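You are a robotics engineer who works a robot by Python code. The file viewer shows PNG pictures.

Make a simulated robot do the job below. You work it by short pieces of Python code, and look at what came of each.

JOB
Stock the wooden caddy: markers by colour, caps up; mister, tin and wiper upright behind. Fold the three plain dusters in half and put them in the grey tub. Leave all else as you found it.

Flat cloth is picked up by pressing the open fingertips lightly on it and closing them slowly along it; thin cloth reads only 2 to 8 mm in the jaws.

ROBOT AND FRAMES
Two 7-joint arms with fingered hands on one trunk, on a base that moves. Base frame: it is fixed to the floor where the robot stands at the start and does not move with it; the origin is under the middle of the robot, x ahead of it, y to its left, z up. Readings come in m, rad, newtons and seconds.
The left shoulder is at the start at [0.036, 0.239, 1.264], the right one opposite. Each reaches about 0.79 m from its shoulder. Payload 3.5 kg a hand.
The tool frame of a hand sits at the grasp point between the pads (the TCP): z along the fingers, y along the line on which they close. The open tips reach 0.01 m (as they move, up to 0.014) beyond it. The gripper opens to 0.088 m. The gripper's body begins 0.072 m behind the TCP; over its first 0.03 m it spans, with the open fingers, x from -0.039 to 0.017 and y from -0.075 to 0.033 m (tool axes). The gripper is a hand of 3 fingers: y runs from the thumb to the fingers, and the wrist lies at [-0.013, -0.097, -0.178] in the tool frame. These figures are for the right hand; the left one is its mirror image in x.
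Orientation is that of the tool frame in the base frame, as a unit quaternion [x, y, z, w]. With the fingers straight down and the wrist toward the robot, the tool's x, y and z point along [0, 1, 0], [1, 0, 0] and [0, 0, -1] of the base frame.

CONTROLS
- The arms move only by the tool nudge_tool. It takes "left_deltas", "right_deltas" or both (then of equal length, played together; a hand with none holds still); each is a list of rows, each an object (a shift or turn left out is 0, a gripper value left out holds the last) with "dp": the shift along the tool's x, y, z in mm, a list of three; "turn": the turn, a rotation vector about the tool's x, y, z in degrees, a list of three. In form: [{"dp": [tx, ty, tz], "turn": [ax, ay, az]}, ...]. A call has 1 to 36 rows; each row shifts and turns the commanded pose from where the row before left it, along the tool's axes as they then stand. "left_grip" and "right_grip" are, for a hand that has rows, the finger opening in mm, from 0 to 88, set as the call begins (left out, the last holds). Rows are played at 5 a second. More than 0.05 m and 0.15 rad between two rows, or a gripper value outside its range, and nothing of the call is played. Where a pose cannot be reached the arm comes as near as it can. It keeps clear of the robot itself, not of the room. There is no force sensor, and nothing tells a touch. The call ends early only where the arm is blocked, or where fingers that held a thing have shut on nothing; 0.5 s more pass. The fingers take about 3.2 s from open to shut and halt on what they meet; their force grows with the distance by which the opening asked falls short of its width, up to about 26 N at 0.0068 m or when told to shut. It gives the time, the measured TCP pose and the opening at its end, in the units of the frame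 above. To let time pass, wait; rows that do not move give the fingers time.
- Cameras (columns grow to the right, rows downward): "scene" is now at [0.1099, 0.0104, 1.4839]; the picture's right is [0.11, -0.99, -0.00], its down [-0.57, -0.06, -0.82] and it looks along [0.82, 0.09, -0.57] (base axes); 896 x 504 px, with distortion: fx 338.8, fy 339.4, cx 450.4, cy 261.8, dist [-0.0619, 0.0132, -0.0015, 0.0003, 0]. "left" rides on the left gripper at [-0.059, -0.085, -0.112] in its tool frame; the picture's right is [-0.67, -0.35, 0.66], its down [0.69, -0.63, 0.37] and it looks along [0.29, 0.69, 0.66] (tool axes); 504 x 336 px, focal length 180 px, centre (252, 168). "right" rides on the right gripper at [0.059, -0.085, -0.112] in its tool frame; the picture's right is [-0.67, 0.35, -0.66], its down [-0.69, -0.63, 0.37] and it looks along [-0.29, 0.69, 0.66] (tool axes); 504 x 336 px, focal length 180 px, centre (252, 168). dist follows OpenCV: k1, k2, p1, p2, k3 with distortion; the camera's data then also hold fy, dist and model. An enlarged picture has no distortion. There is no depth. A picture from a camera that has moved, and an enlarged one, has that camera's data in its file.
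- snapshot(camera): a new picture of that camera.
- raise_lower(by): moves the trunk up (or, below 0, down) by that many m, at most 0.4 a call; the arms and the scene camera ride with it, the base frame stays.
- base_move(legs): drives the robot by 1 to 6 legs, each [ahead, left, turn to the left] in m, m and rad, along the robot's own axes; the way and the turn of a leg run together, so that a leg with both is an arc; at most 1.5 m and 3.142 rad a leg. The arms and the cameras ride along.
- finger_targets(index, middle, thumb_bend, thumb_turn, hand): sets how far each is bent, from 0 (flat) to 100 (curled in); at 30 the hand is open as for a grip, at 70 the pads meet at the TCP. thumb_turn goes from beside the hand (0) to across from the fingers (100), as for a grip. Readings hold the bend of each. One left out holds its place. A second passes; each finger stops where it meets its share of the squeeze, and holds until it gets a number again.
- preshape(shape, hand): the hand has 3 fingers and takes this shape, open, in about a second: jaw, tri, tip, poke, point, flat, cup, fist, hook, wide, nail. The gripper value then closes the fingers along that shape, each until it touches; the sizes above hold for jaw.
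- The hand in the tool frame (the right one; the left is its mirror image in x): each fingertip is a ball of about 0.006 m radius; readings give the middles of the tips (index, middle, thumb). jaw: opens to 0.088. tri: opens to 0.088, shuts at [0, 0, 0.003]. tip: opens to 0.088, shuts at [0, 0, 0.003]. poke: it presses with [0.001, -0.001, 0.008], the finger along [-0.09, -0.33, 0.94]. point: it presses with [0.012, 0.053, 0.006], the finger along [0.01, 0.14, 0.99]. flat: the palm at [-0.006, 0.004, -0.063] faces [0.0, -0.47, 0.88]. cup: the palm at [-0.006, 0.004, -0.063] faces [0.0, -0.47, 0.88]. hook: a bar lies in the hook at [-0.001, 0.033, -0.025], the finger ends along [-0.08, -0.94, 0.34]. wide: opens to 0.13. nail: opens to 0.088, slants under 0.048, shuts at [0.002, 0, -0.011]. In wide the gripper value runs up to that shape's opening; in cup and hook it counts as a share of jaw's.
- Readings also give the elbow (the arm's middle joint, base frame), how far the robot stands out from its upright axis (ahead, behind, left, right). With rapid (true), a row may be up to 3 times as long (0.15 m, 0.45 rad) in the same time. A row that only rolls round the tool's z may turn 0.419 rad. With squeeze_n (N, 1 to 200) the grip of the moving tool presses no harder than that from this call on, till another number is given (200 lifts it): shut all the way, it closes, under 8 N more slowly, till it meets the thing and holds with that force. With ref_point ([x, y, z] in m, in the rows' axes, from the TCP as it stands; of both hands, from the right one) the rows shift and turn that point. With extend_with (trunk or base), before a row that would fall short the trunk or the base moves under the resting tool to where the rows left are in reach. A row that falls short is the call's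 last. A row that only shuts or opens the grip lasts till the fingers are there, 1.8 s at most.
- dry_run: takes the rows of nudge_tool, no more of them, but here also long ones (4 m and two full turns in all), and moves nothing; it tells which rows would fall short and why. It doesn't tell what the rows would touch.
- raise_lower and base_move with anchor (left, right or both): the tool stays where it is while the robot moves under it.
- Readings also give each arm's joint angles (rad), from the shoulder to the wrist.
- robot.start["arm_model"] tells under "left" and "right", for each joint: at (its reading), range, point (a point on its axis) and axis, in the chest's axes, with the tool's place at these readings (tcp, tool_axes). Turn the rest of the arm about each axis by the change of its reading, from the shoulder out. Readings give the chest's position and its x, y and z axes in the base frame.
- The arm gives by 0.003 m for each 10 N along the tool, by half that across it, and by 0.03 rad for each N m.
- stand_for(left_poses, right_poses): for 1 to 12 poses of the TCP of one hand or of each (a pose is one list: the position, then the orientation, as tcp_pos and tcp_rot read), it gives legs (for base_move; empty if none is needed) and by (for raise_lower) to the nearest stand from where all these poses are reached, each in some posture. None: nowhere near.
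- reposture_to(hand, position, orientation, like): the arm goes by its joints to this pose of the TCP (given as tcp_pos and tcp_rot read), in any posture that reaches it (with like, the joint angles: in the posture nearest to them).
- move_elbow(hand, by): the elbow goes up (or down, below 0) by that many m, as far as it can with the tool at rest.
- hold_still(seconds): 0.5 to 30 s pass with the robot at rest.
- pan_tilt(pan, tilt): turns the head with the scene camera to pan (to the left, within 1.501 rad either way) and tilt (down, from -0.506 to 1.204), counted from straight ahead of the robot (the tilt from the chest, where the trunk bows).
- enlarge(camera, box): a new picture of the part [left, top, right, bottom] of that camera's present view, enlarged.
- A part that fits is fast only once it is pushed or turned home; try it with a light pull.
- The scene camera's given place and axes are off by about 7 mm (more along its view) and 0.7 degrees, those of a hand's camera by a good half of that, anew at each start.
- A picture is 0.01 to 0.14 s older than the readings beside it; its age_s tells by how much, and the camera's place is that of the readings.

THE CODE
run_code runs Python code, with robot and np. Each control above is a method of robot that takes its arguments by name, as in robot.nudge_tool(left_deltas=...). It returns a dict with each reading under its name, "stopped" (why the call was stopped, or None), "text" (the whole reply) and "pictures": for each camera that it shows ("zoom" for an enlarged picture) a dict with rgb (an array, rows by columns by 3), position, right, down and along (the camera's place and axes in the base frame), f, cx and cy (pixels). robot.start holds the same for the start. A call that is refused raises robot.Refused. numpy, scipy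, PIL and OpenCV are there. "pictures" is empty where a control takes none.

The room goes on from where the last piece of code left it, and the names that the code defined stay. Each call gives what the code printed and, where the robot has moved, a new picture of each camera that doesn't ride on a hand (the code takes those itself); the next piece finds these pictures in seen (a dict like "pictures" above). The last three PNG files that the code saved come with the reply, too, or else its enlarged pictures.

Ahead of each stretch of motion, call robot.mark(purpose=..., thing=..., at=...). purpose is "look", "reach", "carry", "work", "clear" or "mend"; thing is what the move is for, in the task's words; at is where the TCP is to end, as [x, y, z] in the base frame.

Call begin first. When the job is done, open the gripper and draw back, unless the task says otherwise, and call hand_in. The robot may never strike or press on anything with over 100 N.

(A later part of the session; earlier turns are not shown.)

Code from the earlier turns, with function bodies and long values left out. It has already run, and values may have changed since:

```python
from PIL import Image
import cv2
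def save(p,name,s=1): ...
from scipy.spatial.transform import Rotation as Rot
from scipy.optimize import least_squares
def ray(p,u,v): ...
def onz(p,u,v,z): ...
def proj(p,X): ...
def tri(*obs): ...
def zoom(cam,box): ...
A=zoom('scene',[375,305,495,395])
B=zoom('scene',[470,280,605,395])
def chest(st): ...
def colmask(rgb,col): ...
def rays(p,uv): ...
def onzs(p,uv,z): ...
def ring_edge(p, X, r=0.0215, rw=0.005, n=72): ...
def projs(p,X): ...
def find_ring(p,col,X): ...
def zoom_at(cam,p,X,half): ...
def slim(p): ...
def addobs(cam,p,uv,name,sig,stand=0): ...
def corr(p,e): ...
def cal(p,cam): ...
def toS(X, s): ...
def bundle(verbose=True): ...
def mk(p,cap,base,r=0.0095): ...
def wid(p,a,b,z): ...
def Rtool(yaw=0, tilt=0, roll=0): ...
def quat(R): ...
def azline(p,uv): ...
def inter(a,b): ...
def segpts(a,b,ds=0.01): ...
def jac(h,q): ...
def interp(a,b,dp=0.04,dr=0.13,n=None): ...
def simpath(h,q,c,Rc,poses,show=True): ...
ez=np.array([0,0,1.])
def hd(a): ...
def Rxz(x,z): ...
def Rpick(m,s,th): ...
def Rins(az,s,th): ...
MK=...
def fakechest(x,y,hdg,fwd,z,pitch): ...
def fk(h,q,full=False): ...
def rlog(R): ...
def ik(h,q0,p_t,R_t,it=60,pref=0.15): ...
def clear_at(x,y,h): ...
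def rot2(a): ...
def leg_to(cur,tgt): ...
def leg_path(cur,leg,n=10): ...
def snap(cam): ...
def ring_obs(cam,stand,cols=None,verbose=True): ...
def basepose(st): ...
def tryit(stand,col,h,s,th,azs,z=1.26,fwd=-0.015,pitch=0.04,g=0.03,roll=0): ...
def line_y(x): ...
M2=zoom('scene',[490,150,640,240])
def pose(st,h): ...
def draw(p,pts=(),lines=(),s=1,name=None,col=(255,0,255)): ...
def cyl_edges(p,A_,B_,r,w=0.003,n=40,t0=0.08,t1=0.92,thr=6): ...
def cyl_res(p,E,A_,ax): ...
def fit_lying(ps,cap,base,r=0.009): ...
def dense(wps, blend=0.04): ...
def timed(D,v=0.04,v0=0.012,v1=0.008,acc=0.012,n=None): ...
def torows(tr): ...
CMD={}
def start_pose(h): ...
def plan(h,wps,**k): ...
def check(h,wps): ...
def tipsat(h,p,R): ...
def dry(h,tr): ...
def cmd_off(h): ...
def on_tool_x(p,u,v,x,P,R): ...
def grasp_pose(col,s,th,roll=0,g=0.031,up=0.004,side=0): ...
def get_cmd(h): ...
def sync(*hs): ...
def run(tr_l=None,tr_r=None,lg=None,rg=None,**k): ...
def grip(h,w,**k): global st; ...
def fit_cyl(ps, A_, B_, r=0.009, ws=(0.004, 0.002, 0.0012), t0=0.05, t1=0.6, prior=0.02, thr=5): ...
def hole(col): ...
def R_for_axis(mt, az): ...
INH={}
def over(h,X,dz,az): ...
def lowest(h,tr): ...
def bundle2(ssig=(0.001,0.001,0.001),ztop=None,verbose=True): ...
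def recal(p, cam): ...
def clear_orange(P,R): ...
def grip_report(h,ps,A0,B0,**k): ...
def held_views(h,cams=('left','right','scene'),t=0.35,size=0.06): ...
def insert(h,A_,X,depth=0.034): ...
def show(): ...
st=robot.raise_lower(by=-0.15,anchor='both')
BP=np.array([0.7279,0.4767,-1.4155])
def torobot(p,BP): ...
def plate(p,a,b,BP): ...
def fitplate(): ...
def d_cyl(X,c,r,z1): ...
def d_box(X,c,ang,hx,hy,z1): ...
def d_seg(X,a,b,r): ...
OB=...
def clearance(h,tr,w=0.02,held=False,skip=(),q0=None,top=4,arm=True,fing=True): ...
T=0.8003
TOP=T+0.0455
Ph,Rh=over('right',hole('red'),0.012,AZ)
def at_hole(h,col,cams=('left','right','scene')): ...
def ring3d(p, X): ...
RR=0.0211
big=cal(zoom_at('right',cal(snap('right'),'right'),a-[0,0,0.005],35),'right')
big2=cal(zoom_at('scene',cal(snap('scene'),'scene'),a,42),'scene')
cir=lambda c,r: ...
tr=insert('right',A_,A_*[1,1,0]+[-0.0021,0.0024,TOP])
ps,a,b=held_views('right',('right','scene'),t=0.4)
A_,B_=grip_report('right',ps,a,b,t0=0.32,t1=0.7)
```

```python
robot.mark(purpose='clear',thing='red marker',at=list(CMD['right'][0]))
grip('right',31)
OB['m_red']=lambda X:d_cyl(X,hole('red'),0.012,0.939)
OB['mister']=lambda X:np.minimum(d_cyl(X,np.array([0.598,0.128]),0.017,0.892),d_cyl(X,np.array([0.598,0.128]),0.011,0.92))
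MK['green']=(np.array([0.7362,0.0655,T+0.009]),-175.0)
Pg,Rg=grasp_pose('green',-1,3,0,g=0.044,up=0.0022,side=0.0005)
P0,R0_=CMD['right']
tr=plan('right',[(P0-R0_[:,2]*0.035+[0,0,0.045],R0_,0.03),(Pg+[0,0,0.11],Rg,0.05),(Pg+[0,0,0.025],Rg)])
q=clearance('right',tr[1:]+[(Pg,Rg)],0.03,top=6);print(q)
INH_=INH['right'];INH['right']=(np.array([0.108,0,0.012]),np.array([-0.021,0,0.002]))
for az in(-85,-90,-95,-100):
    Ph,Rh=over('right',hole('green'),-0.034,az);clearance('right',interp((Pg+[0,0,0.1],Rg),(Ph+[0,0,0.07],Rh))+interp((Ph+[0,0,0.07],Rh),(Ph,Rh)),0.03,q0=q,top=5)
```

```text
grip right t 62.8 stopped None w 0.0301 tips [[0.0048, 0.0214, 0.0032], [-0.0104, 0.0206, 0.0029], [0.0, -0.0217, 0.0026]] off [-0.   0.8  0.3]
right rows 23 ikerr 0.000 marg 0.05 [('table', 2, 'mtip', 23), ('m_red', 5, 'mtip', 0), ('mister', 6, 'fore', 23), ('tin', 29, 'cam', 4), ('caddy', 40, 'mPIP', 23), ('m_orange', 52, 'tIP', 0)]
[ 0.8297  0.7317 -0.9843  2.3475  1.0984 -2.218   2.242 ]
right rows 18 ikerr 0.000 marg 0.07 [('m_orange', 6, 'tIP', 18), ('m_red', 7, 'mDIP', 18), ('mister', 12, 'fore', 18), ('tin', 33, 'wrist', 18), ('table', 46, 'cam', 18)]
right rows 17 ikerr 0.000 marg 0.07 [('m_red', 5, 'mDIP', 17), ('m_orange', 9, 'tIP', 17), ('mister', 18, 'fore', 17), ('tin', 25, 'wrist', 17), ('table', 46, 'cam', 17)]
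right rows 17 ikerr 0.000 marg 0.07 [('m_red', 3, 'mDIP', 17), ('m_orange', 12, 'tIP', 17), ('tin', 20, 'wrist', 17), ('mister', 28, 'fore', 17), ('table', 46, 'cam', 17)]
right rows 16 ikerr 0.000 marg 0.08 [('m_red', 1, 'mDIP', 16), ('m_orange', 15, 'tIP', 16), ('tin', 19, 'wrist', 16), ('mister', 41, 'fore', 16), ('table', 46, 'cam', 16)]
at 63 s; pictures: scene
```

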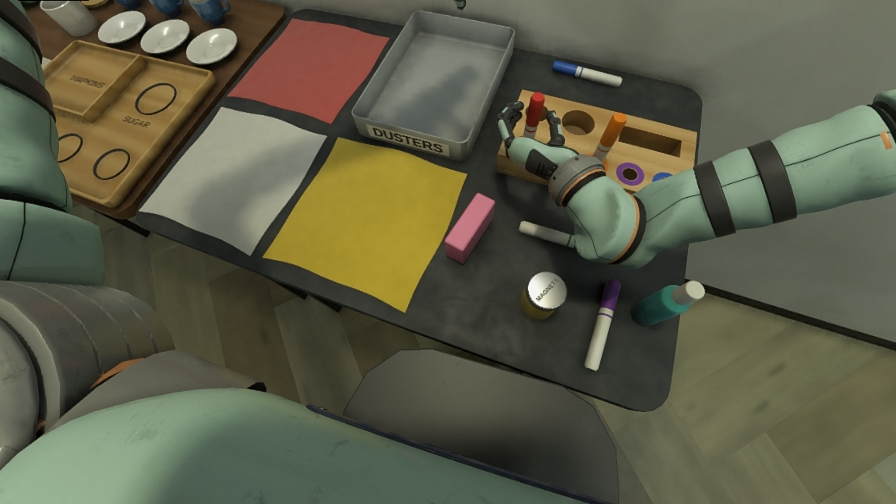

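```python
Pb,Rb=grasp_pose('blue',1,3,11,g=0.045,up=0.002,side=-0.0008)
P0,R0_=CMD['right']
trr=plan('right',[(P0-R0_[:,2]*0.03+[0,0,0.055],R0_,0.03),(np.array([0.50,-0.07,1.06]),Rg)])
n=len(trr)-1
trl=plan('left',[(Pb+[0.02,0.05,0.13],Rb)],n=12);trl=[trl[0]]*(n-12)+trl
clearance('right',trr[1:],0.03);clearance('left',trl,0.03)
if dry('left',trl) and dry('right',trr):
    robot.mark(purpose='reach',thing='blue marker',at=list(Pb))
    run(tr_l=trl,tr_r=trr,lg=28)
    st=robot.raise_lower(by=-0.035);show();sync()
    print(check('left',[(Pb,Rb)])['text'].split('\n')[0])
```

```text
right rows 21 ikerr 0.003 marg 0.02 [('m_red', 4, 'mtip', 0), ('mister', 41, 'wrist', 0), ('tin', 42, 'wrist', 0), ('m_orange', 47, 'ttip', 5)]
left rows 22 ikerr 0.000 marg 0.83 [('wall', 57, 'mPIP', 22), ('caddy', 97, 'ttip', 22), ('tub', 101, 'ttip', 17), ('m_red', 108, 'cam', 20)]
t 68.4 rows 22 stopped None chest [0.7298, 0.445, 1.1066]
  left [ 0.8658 -0.2315  0.9414] err mm [-0.1 -0.1  0.3] deg [ 0.15 -0.02 -0.16] w 0.0288 elb [1.045, 0.133, 1.157] q [1.848, 0.579, -1.642, 1.112, 1.365, -0.911, 1.389]
  right [ 0.4998 -0.0696  1.0606] err mm [-0.2  0.4  0.6] deg [-0.14  0.01  0.15] w 0.0307 elb [0.258, 0.224, 1.229] q [2.066, 1.716, -1.616, 2.089, 1.843, -1.318, 1.332]
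  ! ["left joints allow a turn about the tool's z of: [1.047, -0.873]", "right joints allow a turn about the tool's z of: [1.745, -1.396]"]
t 69.5 None chest [0.7321 0.4307 1.0676] pitch 0.246 out [0.77, 0.25, 0.35, 0.58] travel [-0.151, 0.304]
  left [0.8662, -0.2301, 0.9087] elb [1.064, 0.123, 1.028] q [1.562, 0.55, -0.983, 1.223, 1.096, -1.337, 1.304]
  right [0.4994, -0.0675, 1.0273] elb [0.249, 0.21, 1.159] q [1.574, 1.745, -0.958, 2.129, 1.915, -1.496, 1.389]
left cmd-meas mm [-0.  -1.4 -2.4] deg [-0.15 -0.1   0.18]
right cmd-meas mm [ 1.1 -1.6 -2.1] deg [ 0.15  0.06 -0.18]
every row is in reach
at 70 s; pictures: scene
```

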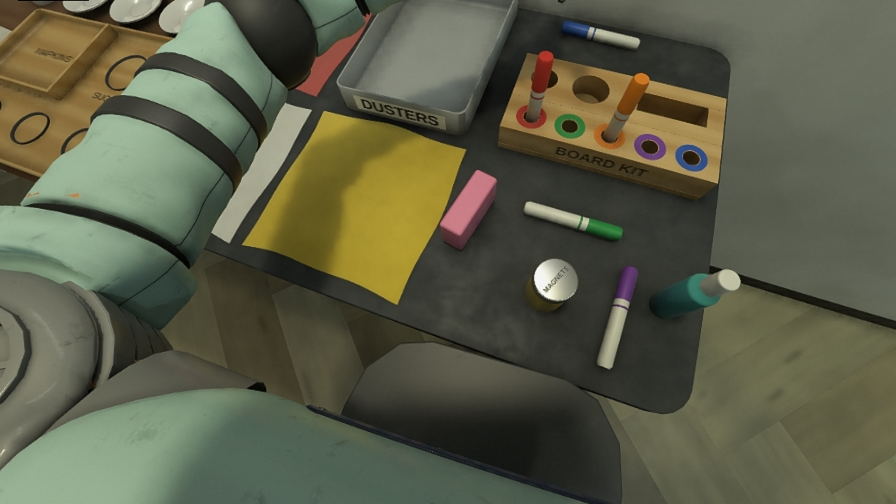

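```python
Sp=torobot(cal(seen['scene'],'scene'),BP)
pl=np.array([[0.1113,0.139,0],[0.1475,0.1132,0],[0.1601,0.0764,0],[0.1601,-0.0764,0],[0.1475,-0.1132,0],[0.1113,-0.139,0]])
def fitp(p,uv,idx):
    f=least_squares(lambda x:(projs(p,(pl[idx]-[0.16,0,0])@Rot.from_euler('y',x[2]).as_matrix().T+[x[0],0,x[1]])-uv).ravel(),[0.2,0.84,0.2]);return f.x,np.abs(f.fun).max()
print(fitp(Sp,np.array([(367,366),(402,343),(434,342),(568,380),(599,401),(621,443)]),[0,1,2,3,4,5]))
Zb=cal(zoom('scene',[540,0,670,75]),'scene');Zl=cal(zoom_at('left',cal(snap('left'),'left'),MK['blue'][0],60),'left')
c0,a=MK['blue'];m=hd(a);c0[2]=T+0.009
print(fit_lying([Zb],c0+m*0.065,c0-m*0.065),fit_lying([Zl],c0+m*0.065,c0-m*0.065),MK['blue'])
draw(Zl,[],[(c0+m*0.065,c0-m*0.065)],2,'a.png')
tr=plan('left',[(Pb+[0,0.008,0.045],Rb,0.025),(Pb,Rb)],v1=0.003,acc=0.008);clearance('left',tr,0.028)
```

```text
(array([0.203 , 0.8333, 0.2163]), np.float64(4.181897760020263))
(array([ 0.801 , -0.2838,  0.8093]), np.float64(2.5009966640090893), np.float64(0.009116689251738037), np.float64(0.00011025560640731766), np.float64(0.12999999999999992)) (array([ 0.801 , -0.2841,  0.8093]), np.float64(2.649511358620662), np.float64(0.00916298397597063), np.float64(0.00014705302805001139), np.float64(0.13)) (array([ 0.801 , -0.2845,  0.8093]), np.float64(2.405058317711858))
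left rows 8 ikerr 0.000 marg 0.53 [('table', -2, 'ttip', 8), ('wall', 9, 'mPIP', 8), ('m_red', 15, 'fore', 8), ('caddy', 52, 'cam', 8)]
at 70 s; pictures: a.png
```

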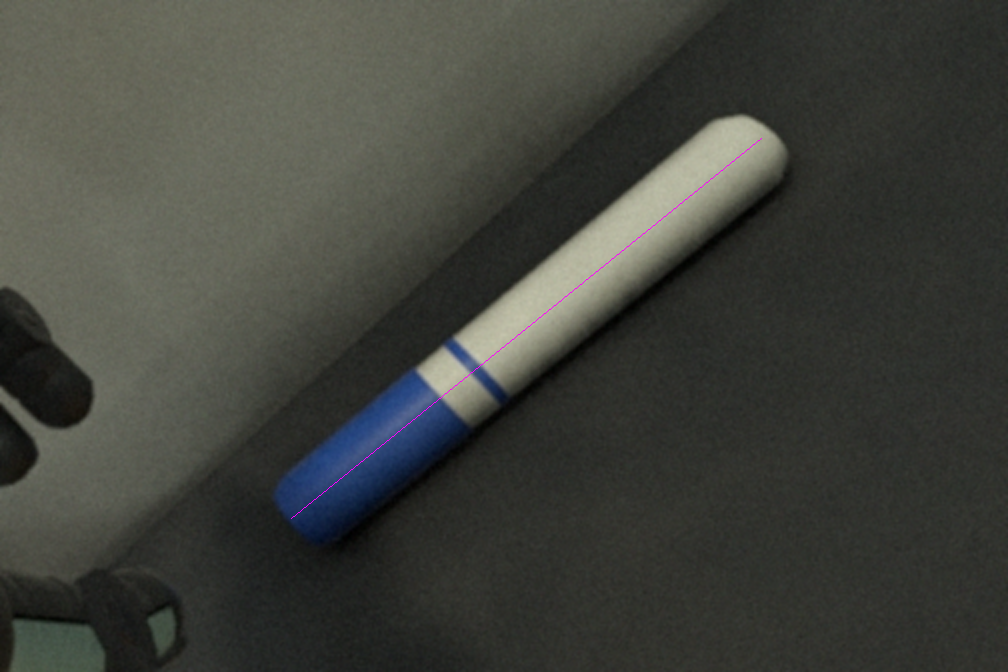

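```python
print('back edge',onz(Zl,730/2,0,T),onz(Zl,100/2,570/2,T))
MK['blue']=(np.array([0.801,-0.284,T+0.009]),2.55)
for roll in(8,9,10,11):
    Pb,Rb=grasp_pose('blue',1,3,roll,g=0.045,up=0.0025,side=-0.0008)
    ok='every' in check('left',[(Pb+[0,-0.003,0],Rb)])['text'][:10];print(roll,ok)
    if ok: break
tr=plan('left',[(Pb+[0,0.008,0.045],Rb,0.025),(Pb,Rb)],v1=0.003,acc=0.008);clearance('left',tr,0.028)
if dry('left',tr):
    run(tr_l=tr);P,R=pose(st,'left');print(tipsat('left',P,R))
    c0,a=MK['blue'];m=hd(a)
    views=lambda:[cal(zoom_at('left',cal(snap('left'),'left'),c0,75),'left'),cal(zoom('scene',[540,0,670,75]),'scene')]
    grip_report('left',views(),c0-m*0.065,c0+m*0.065,prior=0.1)
```

```text
back edge [ 0.708  -0.334   0.8003] [ 0.9265 -0.3147  0.8003]
8 True
left rows 8 ikerr 0.000 marg 0.39 [('table', -1, 'ttip', 8), ('wall', 8, 'mPIP', 8), ('m_red', 15, 'fore', 8), ('caddy', 58, 'cam', 8)]
t 71.6 rows 8 stopped None chest [0.7318, 0.4299, 1.0675]
  left [ 0.8457 -0.2825  0.8126] err mm [-0.2 -1.6  0.9] deg [-0.08 -0.07 -0.04] w 0.0288 elb [0.956, 0.113, 1.011] q [1.611, 0.19, -1.012, 0.483, 1.035, -0.916, 0.918]
  ! ["left joints allow a turn about the tool's z of: [0.175, -0.175]"]
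[[ 0.8412 -0.3037  0.8118]
 [ 0.8557 -0.3022  0.8123]
 [ 0.845  -0.262   0.8076]]
axis [ 0.7362 -0.2892  0.8075] [ 0.866  -0.2821  0.8082] [(80, 0.17), (80, 0.05)]
  along 104.1  y 19.5  up 0.9  dist 20.6
  along 118.7  y 18.7  up 1.3  dist 20.0
  along 110.2  y -22.2  up 2.5  dist 21.2
  in hand (array([-0.1093,  0.0012,  0.0109]), array([ 0.0205, -0.0002,  0.0034]))
at 72 s; pictures: scene, 372_zoom.png, 373_zoom.png
```

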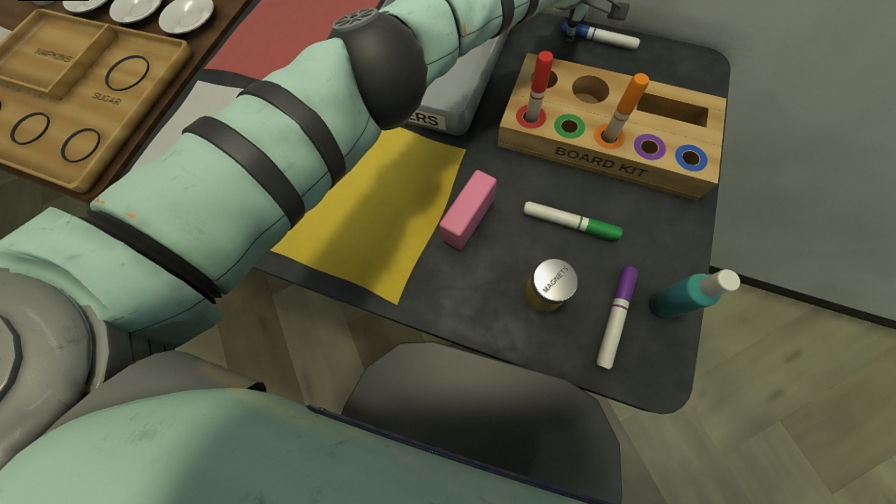

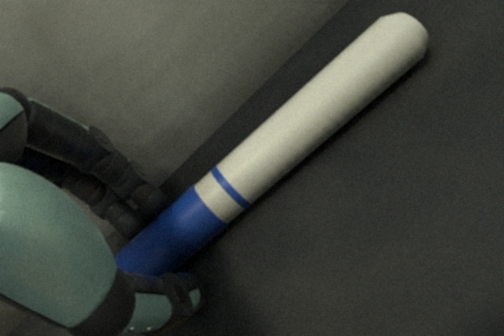

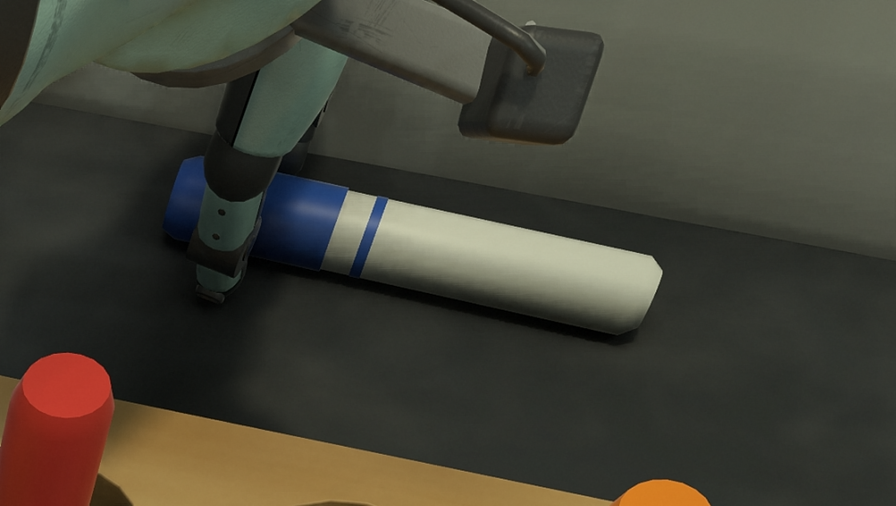

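```python
grip('left',0,squeeze_n=10)
ps=views();r=fit_lying(ps[:1],c0+m*0.065,c0-m*0.065);print(r)
A_,B_=grip_report('left',ps,r[0]-hd(r[1])*0.065,r[0]+hd(r[1])*0.065,prior=0.5)
P0,R0_=CMD['left']
for AZ in(-90,-100,-110):
    Ph,Rh=over('left',hole('blue'),0.012,AZ)
    tr=plan('left',[(P0+[-0.005,0.02,0.13],R0_,0.06),(Ph+[0.0,-0.01,0.075],Rh,0.04),(Ph,Rh)],v0=0.006,v1=0.006)
    q=clearance('left',tr[2:]+[(Ph-[0,0,0.046],Rh)],top=6);clearance('left',tr[2:],held=True,arm=False);print(q)
```

```text
grip left t 73.1 stopped None w 0.0134 tips [[-0.005, 0.0119, 0.0031], [0.0096, 0.0116, 0.0026], [0.0004, -0.0136, 0.0029]] off [-0.5 -1.8  0.6]
(array([ 0.801 , -0.2837,  0.8093]), np.float64(3.7183559461581606), np.float64(0.00906362082393289), np.float64(0.00012216703788936988), np.float64(0.12999999999999995))
axis [ 0.7363 -0.2901  0.8072] [ 0.8659 -0.2798  0.8084] [(80, 0.15), (80, 0.05)]
  along 103.9  y 10.3  up 1.1  dist 13.6
  along 118.5  y 10.0  up 0.6  dist 13.7
  along 110.1  y -15.2  up 0.9  dist 11.8
  in hand (array([-0.1089,  0.0016,  0.011 ]), array([ 0.0207, -0.0025,  0.0025]))
left rows 23 ikerr 0.000 marg 0.60 [('wall', 14, 'mPIP', 0), ('tin', 26, 'wrist', 23), ('table', 31, 'ttip', 0), ('m_red', 37, 'fore', 0), ('mister', 48, 'neck', 23), ('m_orange', 51, 'cam', 9)]
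left rows 22 ikerr 0.000 marg 9.00 [('caddy', 12, 'held', 22), ('wall', 14, 'mPIP', 0), ('table', 29, 'held', 0), ('m_orange', 51, 'cam', 9)]
[ 1.7288  0.3501 -1.6266  1.8373  0.0842 -1.2705  0.6899]
left rows 24 ikerr 0.000 marg 0.59 [('wall', 14, 'mPIP', 0), ('table', 31, 'ttip', 0), ('tin', 35, 'wrist', 24), ('m_red', 37, 'fore', 0), ('m_orange', 47, 'cam', 9), ('caddy', 58, 'cam', 24)]
left rows 23 ikerr 0.000 marg 9.00 [('caddy', 12, 'held', 23), ('wall', 14, 'mPIP', 0), ('table', 28, 'held', 0), ('m_orange', 47, 'cam', 9)]
[ 1.6472  0.4469 -1.5643  1.8533 -0.1141 -0.9509  0.5568]
left rows 25 ikerr 0.000 marg 0.60 [('wall', 14, 'mPIP', 0), ('table', 31, 'ttip', 0), ('caddy', 35, 'cam', 25), ('m_red', 37, 'fore', 0), ('m_orange', 44, 'cam', 10), ('tin', 56, 'wrist', 25)]
left rows 24 ikerr 0.000 marg 9.00 [('caddy', 12, 'held', 24), ('wall', 14, 'mPIP', 0), ('table', 28, 'held', 0), ('m_orange', 44, 'cam', 10)]
[ 1.5476  0.5164 -1.4632  1.8274 -0.284  -0.595   0.4103]
at 73 s; pictures: scene, 377_zoom.png, 378_zoom.png
```

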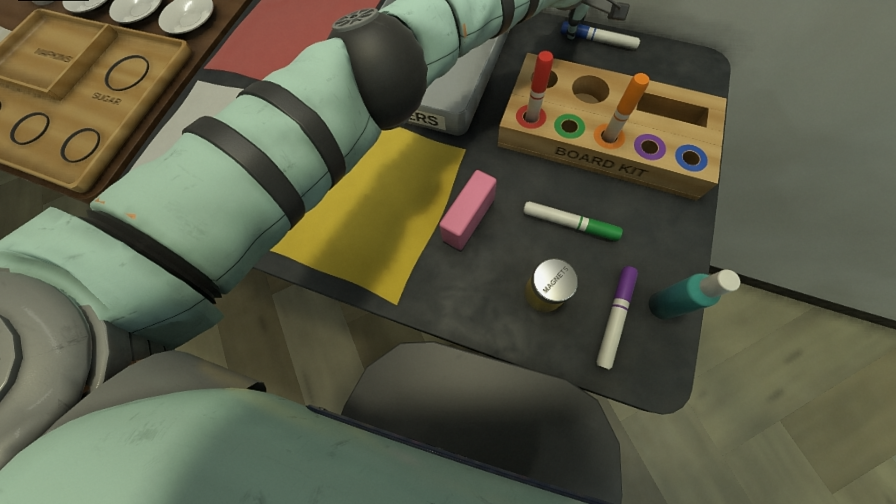

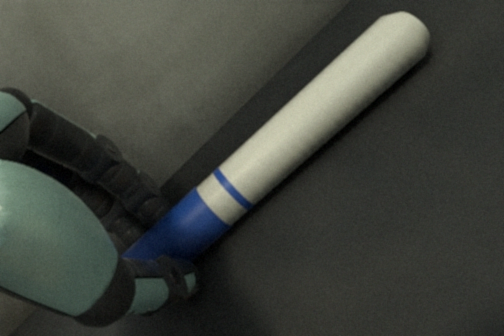

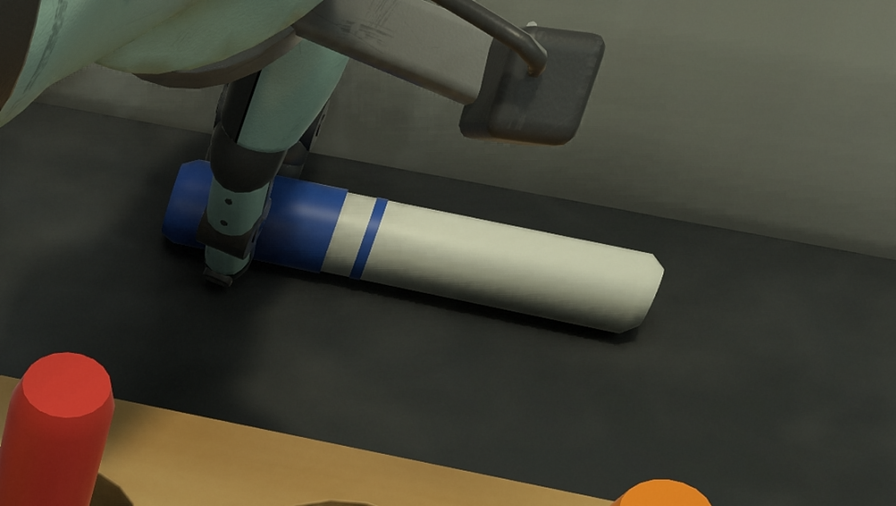

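```python
Ph,Rh=over('left',hole('blue'),0.012,-100)
tr=plan('left',[(P0+[-0.005,0.02,0.13],R0_,0.06),(Ph+[0.0,-0.01,0.06],Rh,0.04),(Ph,Rh)],v0=0.006,v1=0.006)
clearance('left',tr[2:],held=True)
if dry('left',tr):
    robot.mark(purpose='carry',thing='blue marker',at=list(Ph-[0,0,0.046]))
    run(tr_l=tr);A_,B_=at_hole('left','blue')
```

```text
left rows 22 ikerr 0.000 marg 0.60 [('caddy', 12, 'held', 22), ('wall', 14, 'mPIP', 0), ('table', 30, 'held', 0), ('m_red', 38, 'fore', 0)]
t 78.4 rows 24 stopped None chest [0.7318, 0.43, 1.0678]
  left [ 0.6243 -0.0571  0.9673] err mm [-0.5  0.4  0.1] deg [0.3  0.09 0.02] w 0.0125 elb [1.029, 0.111, 1.07] q [1.77, 0.489, -1.536, 1.918, 0.038, -0.976, 0.546]
  ! ["left joints allow a turn about the tool's z of: [1.047, -1.92]"]
[[-0.0052, 0.0109, 0.004], [0.0098, 0.0126, 0.0026], [0.0004, -0.0136, 0.0029]]
axis [ 0.6268 -0.0638  0.8579] [ 0.6257 -0.0583  0.9879] [(77, 0.42), (50, 0.33), (23, 0.51)]
  along 103.9  y 11.3  up -1.7  dist 12.9
  along 118.9  y 13.0  up -1.9  dist 14.8
  along 109.9  y -13.2  up -1.2  dist 11.7
  in hand (array([-0.1088, -0.0004,  0.0138]), array([ 0.0205, -0.0022, -0.0005]))
tip-hole [ 0.9 -2.2 12.1] axis [-0.008  0.042  1.   ]
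at 78 s; pictures: scene, o.png
```

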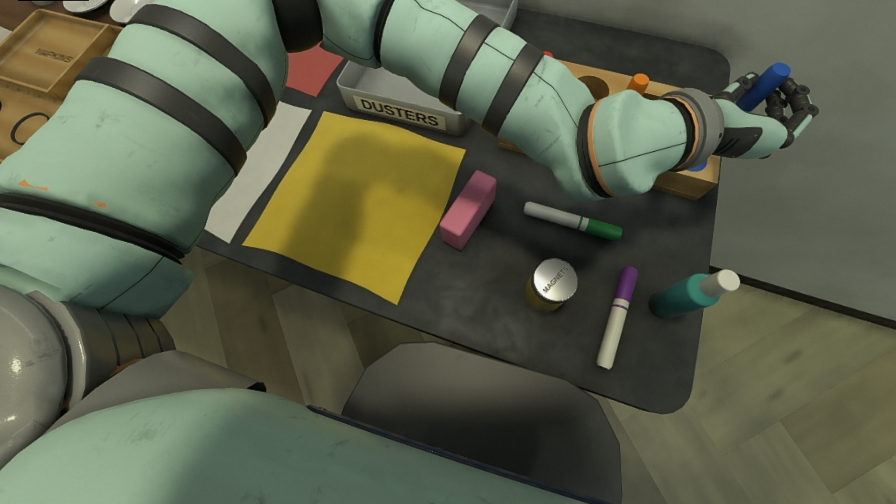

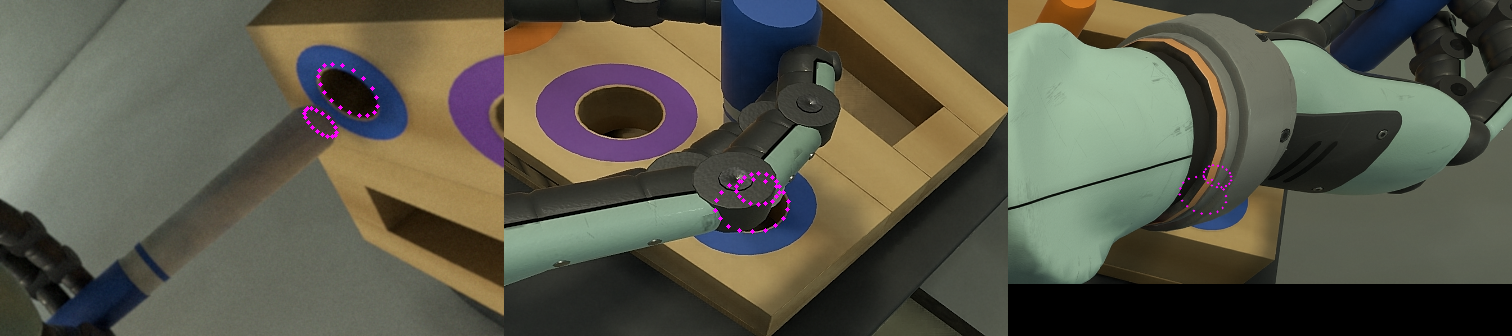

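```python
def fit_cyl2(specs,A_,B_,r=0.009,ws=(0.003,0.0015,0.001),prior=0.02,thr=3):
    for w in ws:
        Es=[cyl_edges(p,A_,B_,r,w,40,t0,t1,thr) for p,t0,t1 in specs];ax0=(B_-A_)/np.linalg.norm(B_-A_)
        u=np.cross(ax0,[0.3,0.5,0.1]);u/=np.linalg.norm(u);v=np.cross(ax0,u)
        AB=lambda x:(A_+u*x[0]+v*x[1],B_+u*x[2]+v*x[3])
        def res(x):
            a,b=AB(x);ax=(b-a)/np.linalg.norm(b-a)
            return np.concatenate([cyl_res(s[0],E,a,ax)-r for s,E in zip(specs,Es) if E]+[x*prior])
        f=least_squares(res,np.zeros(4),loss='cauchy',f_scale=0.0003,x_scale=1e-3);A_,B_=AB(f.x)
    ax=(B_-A_)/np.linalg.norm(B_-A_)
    return A_,B_,[(len(E),round(1000*float(np.median(np.abs(cyl_res(s[0],E,A_,ax)-r))),2)) if E else 0 for s,E in zip(specs,Es)]
def vz(cam,X,size):
    p0=cal(snap(cam),cam);d=(X-p0['position'])@p0['along'];H=p0['rgb'].shape[0]
    return cal(zoom_at(cam,p0,X,min(max(size/d*p0['f'],H/12+1),H/2-1)),cam)
a,b=A_,B_
l1=vz('left',a+(b-a)*0.05,0.03);l2=vz('left',a+(b-a)*0.45,0.04);s1=vz('scene',a+(b-a)*0.8,0.04);r1=vz('right',a+(b-a)*0.8,0.04)
print(fit_cyl2([(l1,0.04,0.3),(l2,0.2,0.75)],a,b))
A_,B_,info=fit_cyl2([(l1,0.04,0.3),(l2,0.2,0.75),(s1,0.66,0.97),(r1,0.66,0.97)],a,b);print(A_,B_,info)
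print(ring3d(l1,hole('blue')),hole('blue'))
sil=lambda p:[(A_+s*n_,B_+s*n_) for n_ in[0.009*np.cross(B_-A_,A_-p['position'])/np.linalg.norm(np.cross(B_-A_,A_-p['position']))] for s in(-1,1)]
draw(l1,cir(A_,0.0065)+cir(hole('blue'),0.0112),sil(l1),2,'a.png');draw(s1,[],sil(s1),1,'b.png');draw(r1,[],sil(r1),1,'c.png');
```

```text
(array([ 0.6197, -0.0699,  0.8581]), array([ 0.6271, -0.0583,  0.9878]), [(80, 0.08), (80, 0.2)])
[ 0.6208 -0.0696  0.8581] [ 0.6248 -0.058   0.9879] [(80, 0.21), (72, 0.52), (68, 0.57), (53, 0.33)]
(array([ 0.6257, -0.0633,  0.8459]), np.int64(49), np.float64(0.44)) [ 0.6259 -0.0616  0.8458]
at 78 s; pictures: a.png, b.png, c.png
```

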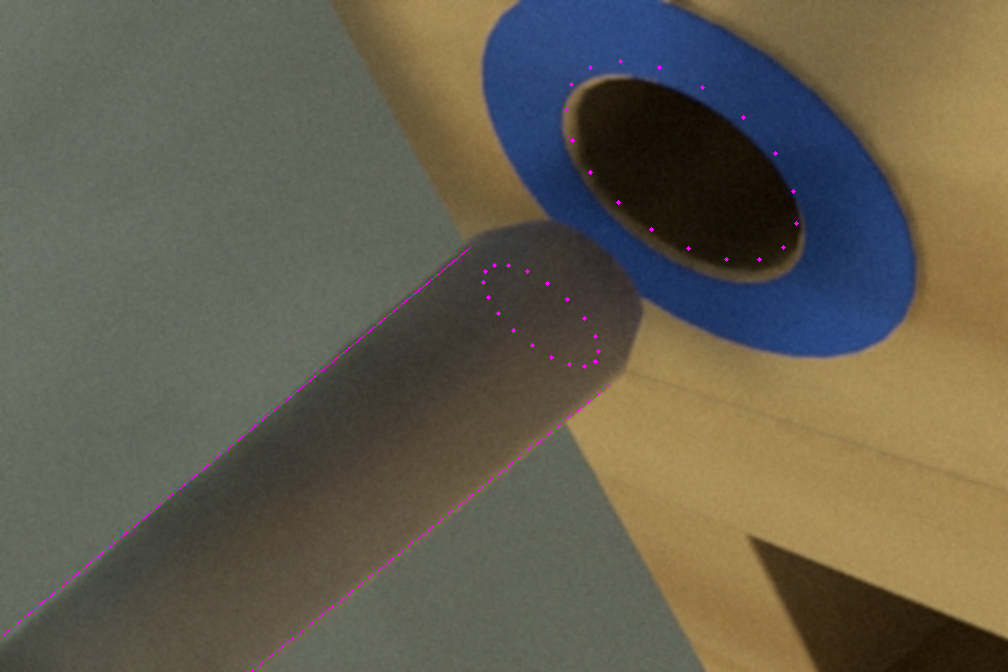

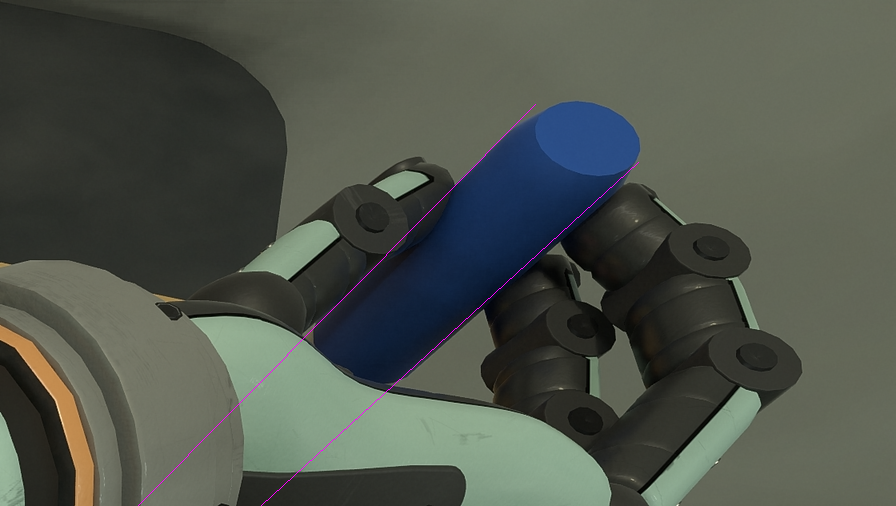

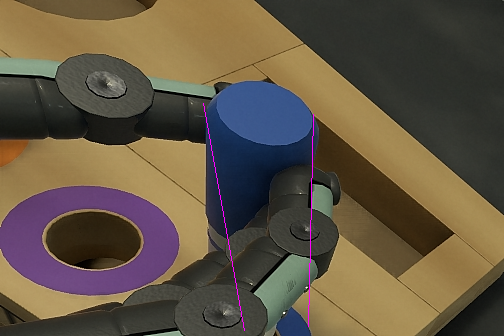

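```python
def end_from_rim(p,A_,B_,rb=0.0066):
    # search along the viewing direction for the place where the end rim meets the outline
    img=cv2.GaussianBlur(np.asarray(p['rgb']).astype(np.float32),(0,0),1.2)
    gx=cv2.Sobel(img,cv2.CV_32F,1,0)/8;gy=cv2.Sobel(img,cv2.CV_32F,0,1)/8
    d=A_-p['position'];d[2]=0;d/=np.linalg.norm(d);n=np.cross(ez,d);sc=[];ss=np.arange(-0.012,0.012,0.0002)
    for s in ss:
        th=np.radians(np.linspace(-55,55,23));U=-np.cos(th)[:,None]*d+np.sin(th)[:,None]*n
        uv=projs(p,A_+d*s+rb*U);nv=projs(p,A_+d*s+rb*1.1*U)-uv;nv/=np.linalg.norm(nv,axis=1)[:,None]
        f=lambda G:cv2.remap(G,uv[None,:,0].astype(np.float32),uv[None,:,1].astype(np.float32),cv2.INTER_LINEAR)[0]
        sc.append(np.percentile(np.linalg.norm(f(gx)*nv[:,:1]+f(gy)*nv[:,1:],axis=1),25))
    k=int(np.argmax(sc));return A_+d*ss[k],round(float(sc[k]),1)
E,sc=end_from_rim(l1,A_.copy(),B_);print(E,sc)
rz=ring_edge(l1,hole('blue')+[0,0,0.0008],r=0.021,rw=0.004);print(rz)
draw(l1,cir(E,0.0066)+cir(rz[0],0.0118)+cir(rz[0],0.0211),[],2,'a.png');
```

```text
[ 0.6286 -0.0618  0.8581] 7.4
(array([ 0.6267, -0.0624,  0.8466]), np.float64(0.02091114840879393), np.int64(49), np.float64(0.00043916773364561064))
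at 78 s; pictures: a.png
```

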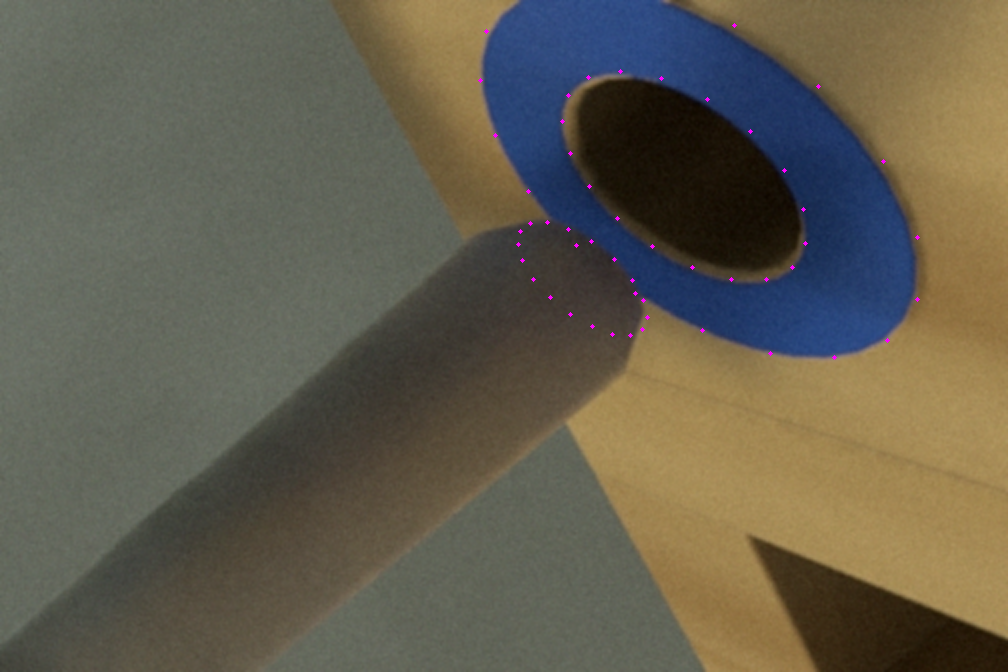

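```python
tr=insert('left',E,np.array([E[0]-0.0014,E[1]-0.0001,TOP]))
run(tr_l=tr);print(st['left_fingertips'])
v=vz('left',hole('blue')+[0,0,0.03],0.05)
```

```text
t 79.7 rows 5 stopped None chest [0.7318, 0.4303, 1.0683]
  left [ 0.6236 -0.0575  0.9217] err mm [0.2 0.1 0.7] deg [0.3  0.09 0.02] w 0.0125 elb [1.025, 0.113, 1.034] q [1.667, 0.443, -1.576, 1.859, -0.099, -0.965, 0.578]
  ! ["left joints allow a turn about the tool's z of: [0.873, -1.92]"]
[[-0.0052, 0.0109, 0.004], [0.0098, 0.0126, 0.0026], [0.0004, -0.0136, 0.0029]]
at 80 s; pictures: scene, 399_zoom.png
```

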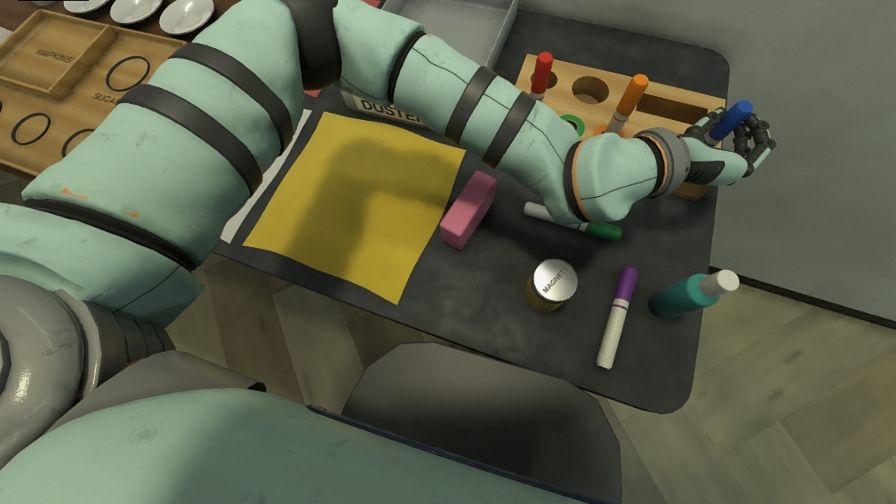

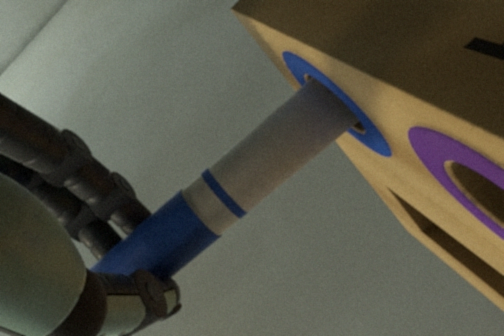

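```python
robot.mark(purpose='clear',thing='blue marker',at=[0.63,0.05,1.0])
grip('left',32)
OB['m_blue']=lambda X:d_cyl(X,hole('blue'),0.012,0.939)
Rm=Rtool(-172)
P0,R0_=CMD['left'];Pm=np.array([0.598,0.128,0.91])
tr=plan('left',[(P0-R0_[:,2]*0.03+[0,0,0.055],R0_,0.03),(Pm+[0.005,-0.03,0.075],Rm)])
q=clearance('left',tr[1:],0.04,top=5);print(q);dry('left',tr)
```

```text
grip left t 81.0 stopped None w 0.0298 tips [[-0.0047, 0.0219, 0.0043], [0.0104, 0.0221, 0.0029], [-0.0002, -0.0228, 0.0028]] off [0.1 0.2 0.8]
left rows 16 ikerr 0.000 marg 0.44 [('m_blue', 7, 'ttip', 0), ('tin', 43, 'wrist', 0), ('m_orange', 52, 'tIP', 0), ('table', 60, 'cam', 0), ('mister', 61, 'itip', 16)]
[ 2.069   0.4525 -1.2915  1.7712  1.9906 -1.0508  0.5085]
at 81 s; pictures: scene
```

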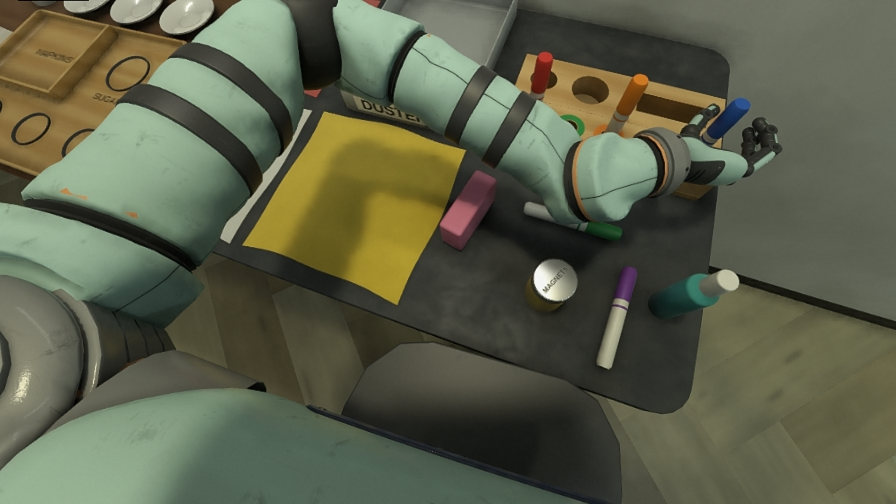

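```python
robot.mark(purpose='reach',thing='mister',at=list(Pm))
run(tr_l=tr,lg=44)
st=robot.raise_lower(by=0.17,anchor='both');show();sync()
l1=vz('left',np.array([0.598,0.128,0.88]),0.07);s1=vz('scene',np.array([0.598,0.128,0.87]),0.07)
save(l1,'a.png',2);save(s1,'b.png');save(snap('right'),'c.png',2)
```

```text
t 85.0 rows 17 stopped None chest [0.7316, 0.43, 1.0675]
  left [0.6033 0.0985 0.9862] err mm [0.3 0.5 1.2] deg [ 0.25 -0.06  0.19] w 0.0419 elb [0.989, 0.12, 1.171] q [2.091, 0.457, -1.297, 1.777, 2.005, -1.044, 0.517]
  ! ["left joints allow a turn about the tool's z of: [1.222, -1.396]"]
t 88.0 None chest [0.7222 0.4872 1.2429] pitch 0.054 out [0.56, 0.25, 0.3, 0.58] travel [-0.321, 0.134]
  left [0.6028, 0.0979, 0.9849] elb [0.972, 0.166, 1.237] q [1.581, 0.264, -1.522, 1.548, 1.716, -0.785, 0.227]
  right [0.5, -0.0697, 1.0241] elb [0.259, 0.212, 1.265] q [1.117, 1.421, -1.196, 1.969, 1.295, -1.114, 1.419]
left cmd-meas mm [ 0.7 -0.1  0.6] deg [-0.19  0.07 -0.2 ]
right cmd-meas mm [0.5 0.6 1.1] deg [-0.2   0.16 -0.18]
at 88 s; pictures: scene, a.png, b.png, c.png
```

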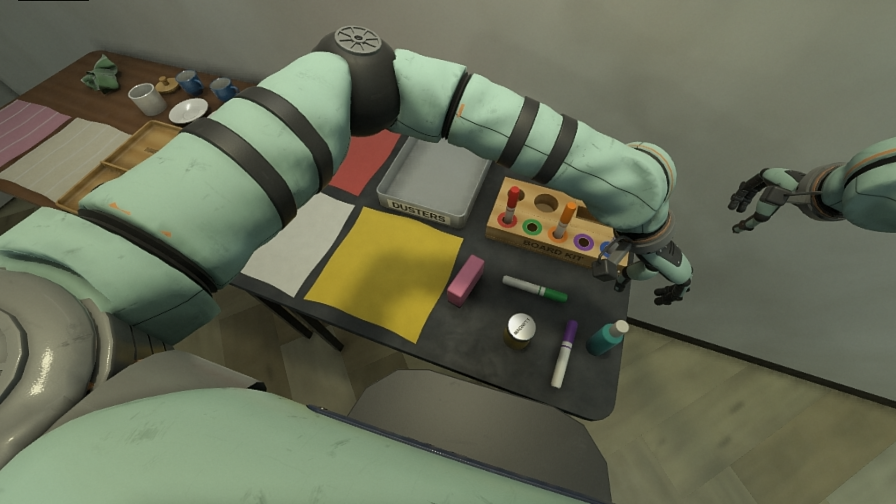

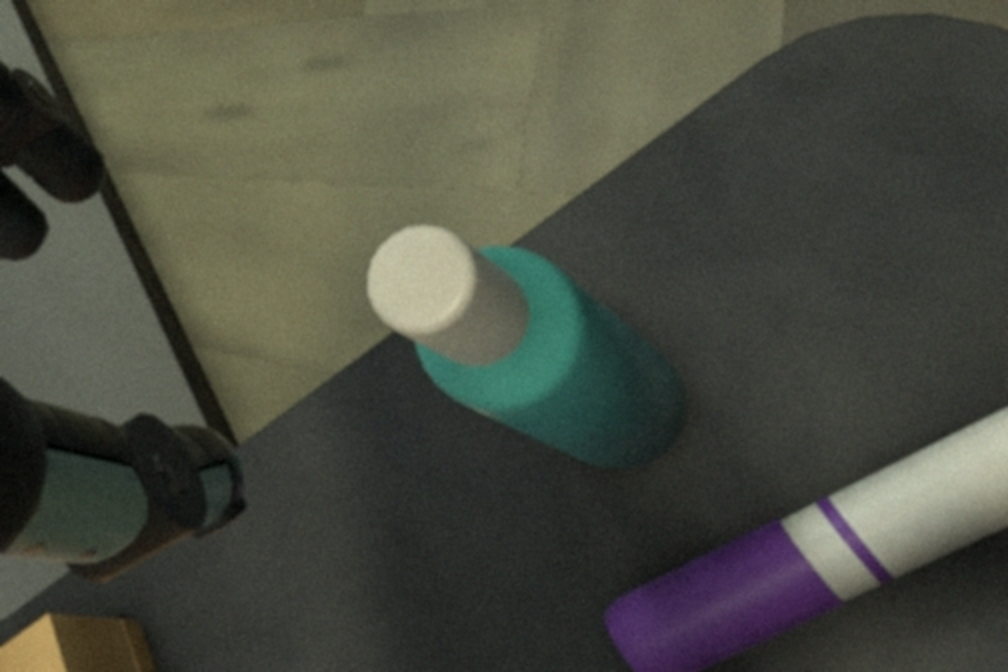

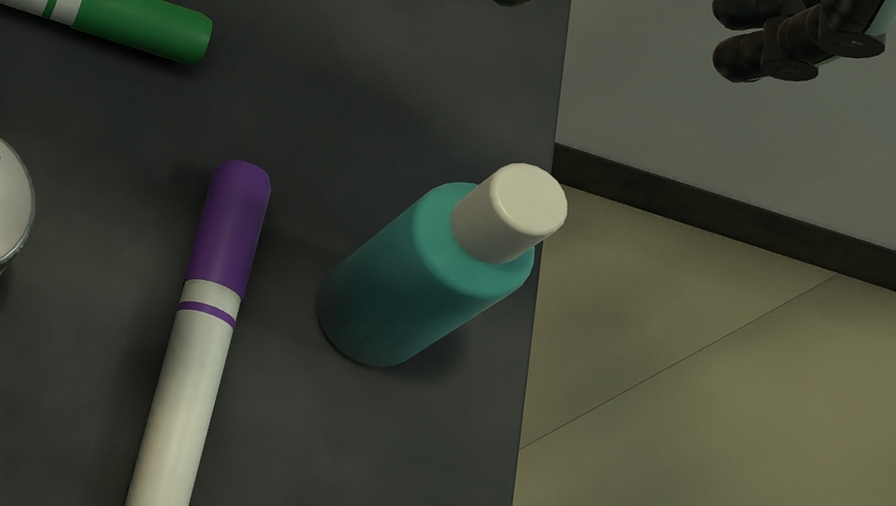

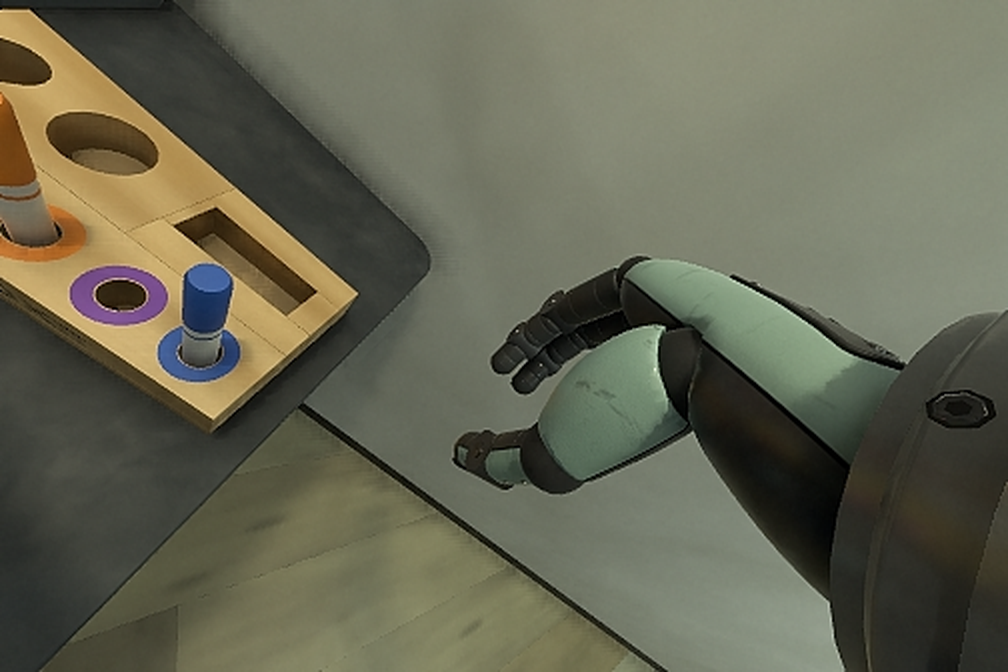

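```python
Ac=cal(A,'scene');X,r=tri((l1,420/2,277/2),(s1,530,199),(Ac,358,216));print('top',X,r*1000)
def fit_upright(ps,c,r,z0,z1,ws=(0.004,0.0015),thr=2):
    c=np.array(c[:2],float)
    for w in ws:
        Es=[cyl_edges(p,np.r_[c,z0],np.r_[c,z1],r,w,30,0,1,thr) for p in ps]
        f=least_squares(lambda x:np.concatenate([cyl_res(p,E,np.r_[x[:2],z0],ez)-x[2] for p,E in zip(ps,Es) if E]),np.r_[c,r],loss='cauchy',f_scale=0.0003,x_scale=1e-3);c=f.x[:2];r=f.x[2]
    return c,r,[len(E) for E in Es],np.median(np.abs(f.fun))
print('body',fit_upright([l1,s1,Ac],X,0.017,0.81,0.88));print('cap',fit_upright([l1,s1,Ac],X,0.0105,0.897,0.914))
MIS=X.copy()
M2c=cal(M2,'scene');Bc=cal(B,'scene')
def circ_fit(p,uv,z):
    E=onzs(p,np.array(uv,float),z)[:,:2];f=least_squares(lambda w:np.linalg.norm(E-w[:2],axis=1)-w[2],[*E.mean(0),0.02]);return f.x,np.abs(f.fun).max()
print('h1',circ_fit(M2c,[(118,298),(165,264),(212,302),(166,337),(132,273),(199,328)],TOP),circ_fit(Bc,[(335,82),(395,83),(364,63),(366,102)],TOP))
print('h2',circ_fit(M2c,[(262,338),(322,294),(392,353),(335,397),(372,310),(280,376)],TOP),circ_fit(Bc,[(340,156),(427,157),(381,126),(386,187)],TOP))
print('slot',onzs(M2c,[(500,359),(741,425),(733,493),(490,424)],TOP),onzs(Bc,[(373,237),(433,237),(471,373),(406,373)],TOP))
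print('h1 floor',[onz(M2c,152,317,z) for z in(0.806,0.808,0.81)],onz(M2c,165,264,TOP))
```

```text
top [0.5949 0.1272 0.9195] [0.6068 0.5578 0.7325]
body (array([0.5946, 0.1268]), np.float64(0.017537117081189393), [60, 60, 60], np.float64(8.946063881068618e-05))
cap (array([0.5945, 0.1268]), np.float64(0.010533517624308836), [59, 57, 58], np.float64(7.797138178387755e-05))
h1 (array([ 0.8474, -0.1152,  0.0193]), np.float64(0.0002176562255664545)) (array([ 0.8478, -0.1159,  0.0196]), np.float64(8.52146169822883e-05))
h2 (array([ 0.7798, -0.1219,  0.0266]), np.float64(0.0007914230224697026)) (array([ 0.7794, -0.122 ,  0.0269]), np.float64(4.7922220534398624e-05))
slot [[ 0.7144 -0.1445  0.8458]
 [ 0.6195 -0.1532  0.8458]
 [ 0.6158 -0.119   0.8458]
 [ 0.7095 -0.1109  0.8458]] [[ 0.711  -0.1102  0.8458]
 [ 0.7142 -0.145   0.8458]
 [ 0.6191 -0.154   0.8458]
 [ 0.616  -0.1198  0.8458]]
h1 floor [array([ 0.8547, -0.1381,  0.806 ]), array([ 0.8545, -0.1364,  0.808 ]), array([ 0.8542, -0.1347,  0.81  ])] [ 0.8541 -0.1336  0.8458]
at 88 s; pictures: none, as the robot has not moved
```

```python
MIS=np.array([0.5946,0.1268,0.9195]);H1=np.array([0.8476,-0.1155,TOP]);H2=np.array([0.7796,-0.122,TOP]);SL=np.array([0.665,-0.132,TOP])
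OB['mister']=lambda X:np.minimum(d_cyl(X,MIS,0.0175,0.892),d_cyl(X,MIS,0.0105,0.92))
Pm=MIS-[0,0,0.0105]-Rm@np.array([0.0012,-0.0008,0])
tr=plan('left',[(Pm+[0,0,0.04],Rm,0.02),(Pm,Rm)],v1=0.005);clearance('left',tr,0.042)
if dry('left',tr):
    run(tr_l=tr)
    if np.linalg.norm(pose(st,'left')[0]-Pm)<0.002: grip('left',0,squeeze_n=12)
    l1=vz('left',MIS-[0,0,0.04],0.075);s1=vz('scene',MIS-[0,0,0.04],0.07)
    print('body',fit_upright([l1,s1],MIS,0.0175,0.81,0.875))
```

```text
left rows 6 ikerr 0.000 marg 0.58 [('mister', 11, 'ttip', 5), ('tin', 89, 'tIP', 6), ('table', 100, 'itip', 6), ('m_blue', 143, 'mtip', 0)]
t 89.5 rows 6 stopped None chest [0.7221, 0.4874, 1.2429]
  left [0.5926 0.1285 0.9092] err mm [-1.   0.6  0.2] deg [ 0.25 -0.06  0.11] w 0.0419 elb [0.958, 0.173, 1.189] q [1.456, 0.173, -1.623, 1.524, 1.454, -0.688, 0.337]
  ! ["left joints allow a turn about the tool's z of: [0.0, 0.0]"]
grip left t 91.4 stopped None w 0.0109 tips [[-0.005, 0.0094, 0.0038], [0.0092, 0.012, 0.0031], [0.0003, -0.0152, 0.0032]] off [-0.4  0.2 -0.1]
body (array([0.5948, 0.1266]), np.float64(0.01756344568743184), [60, 60], np.float64(8.272996543041977e-05))
at 91 s; pictures: scene, 428_zoom.png, 430_zoom.png
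```

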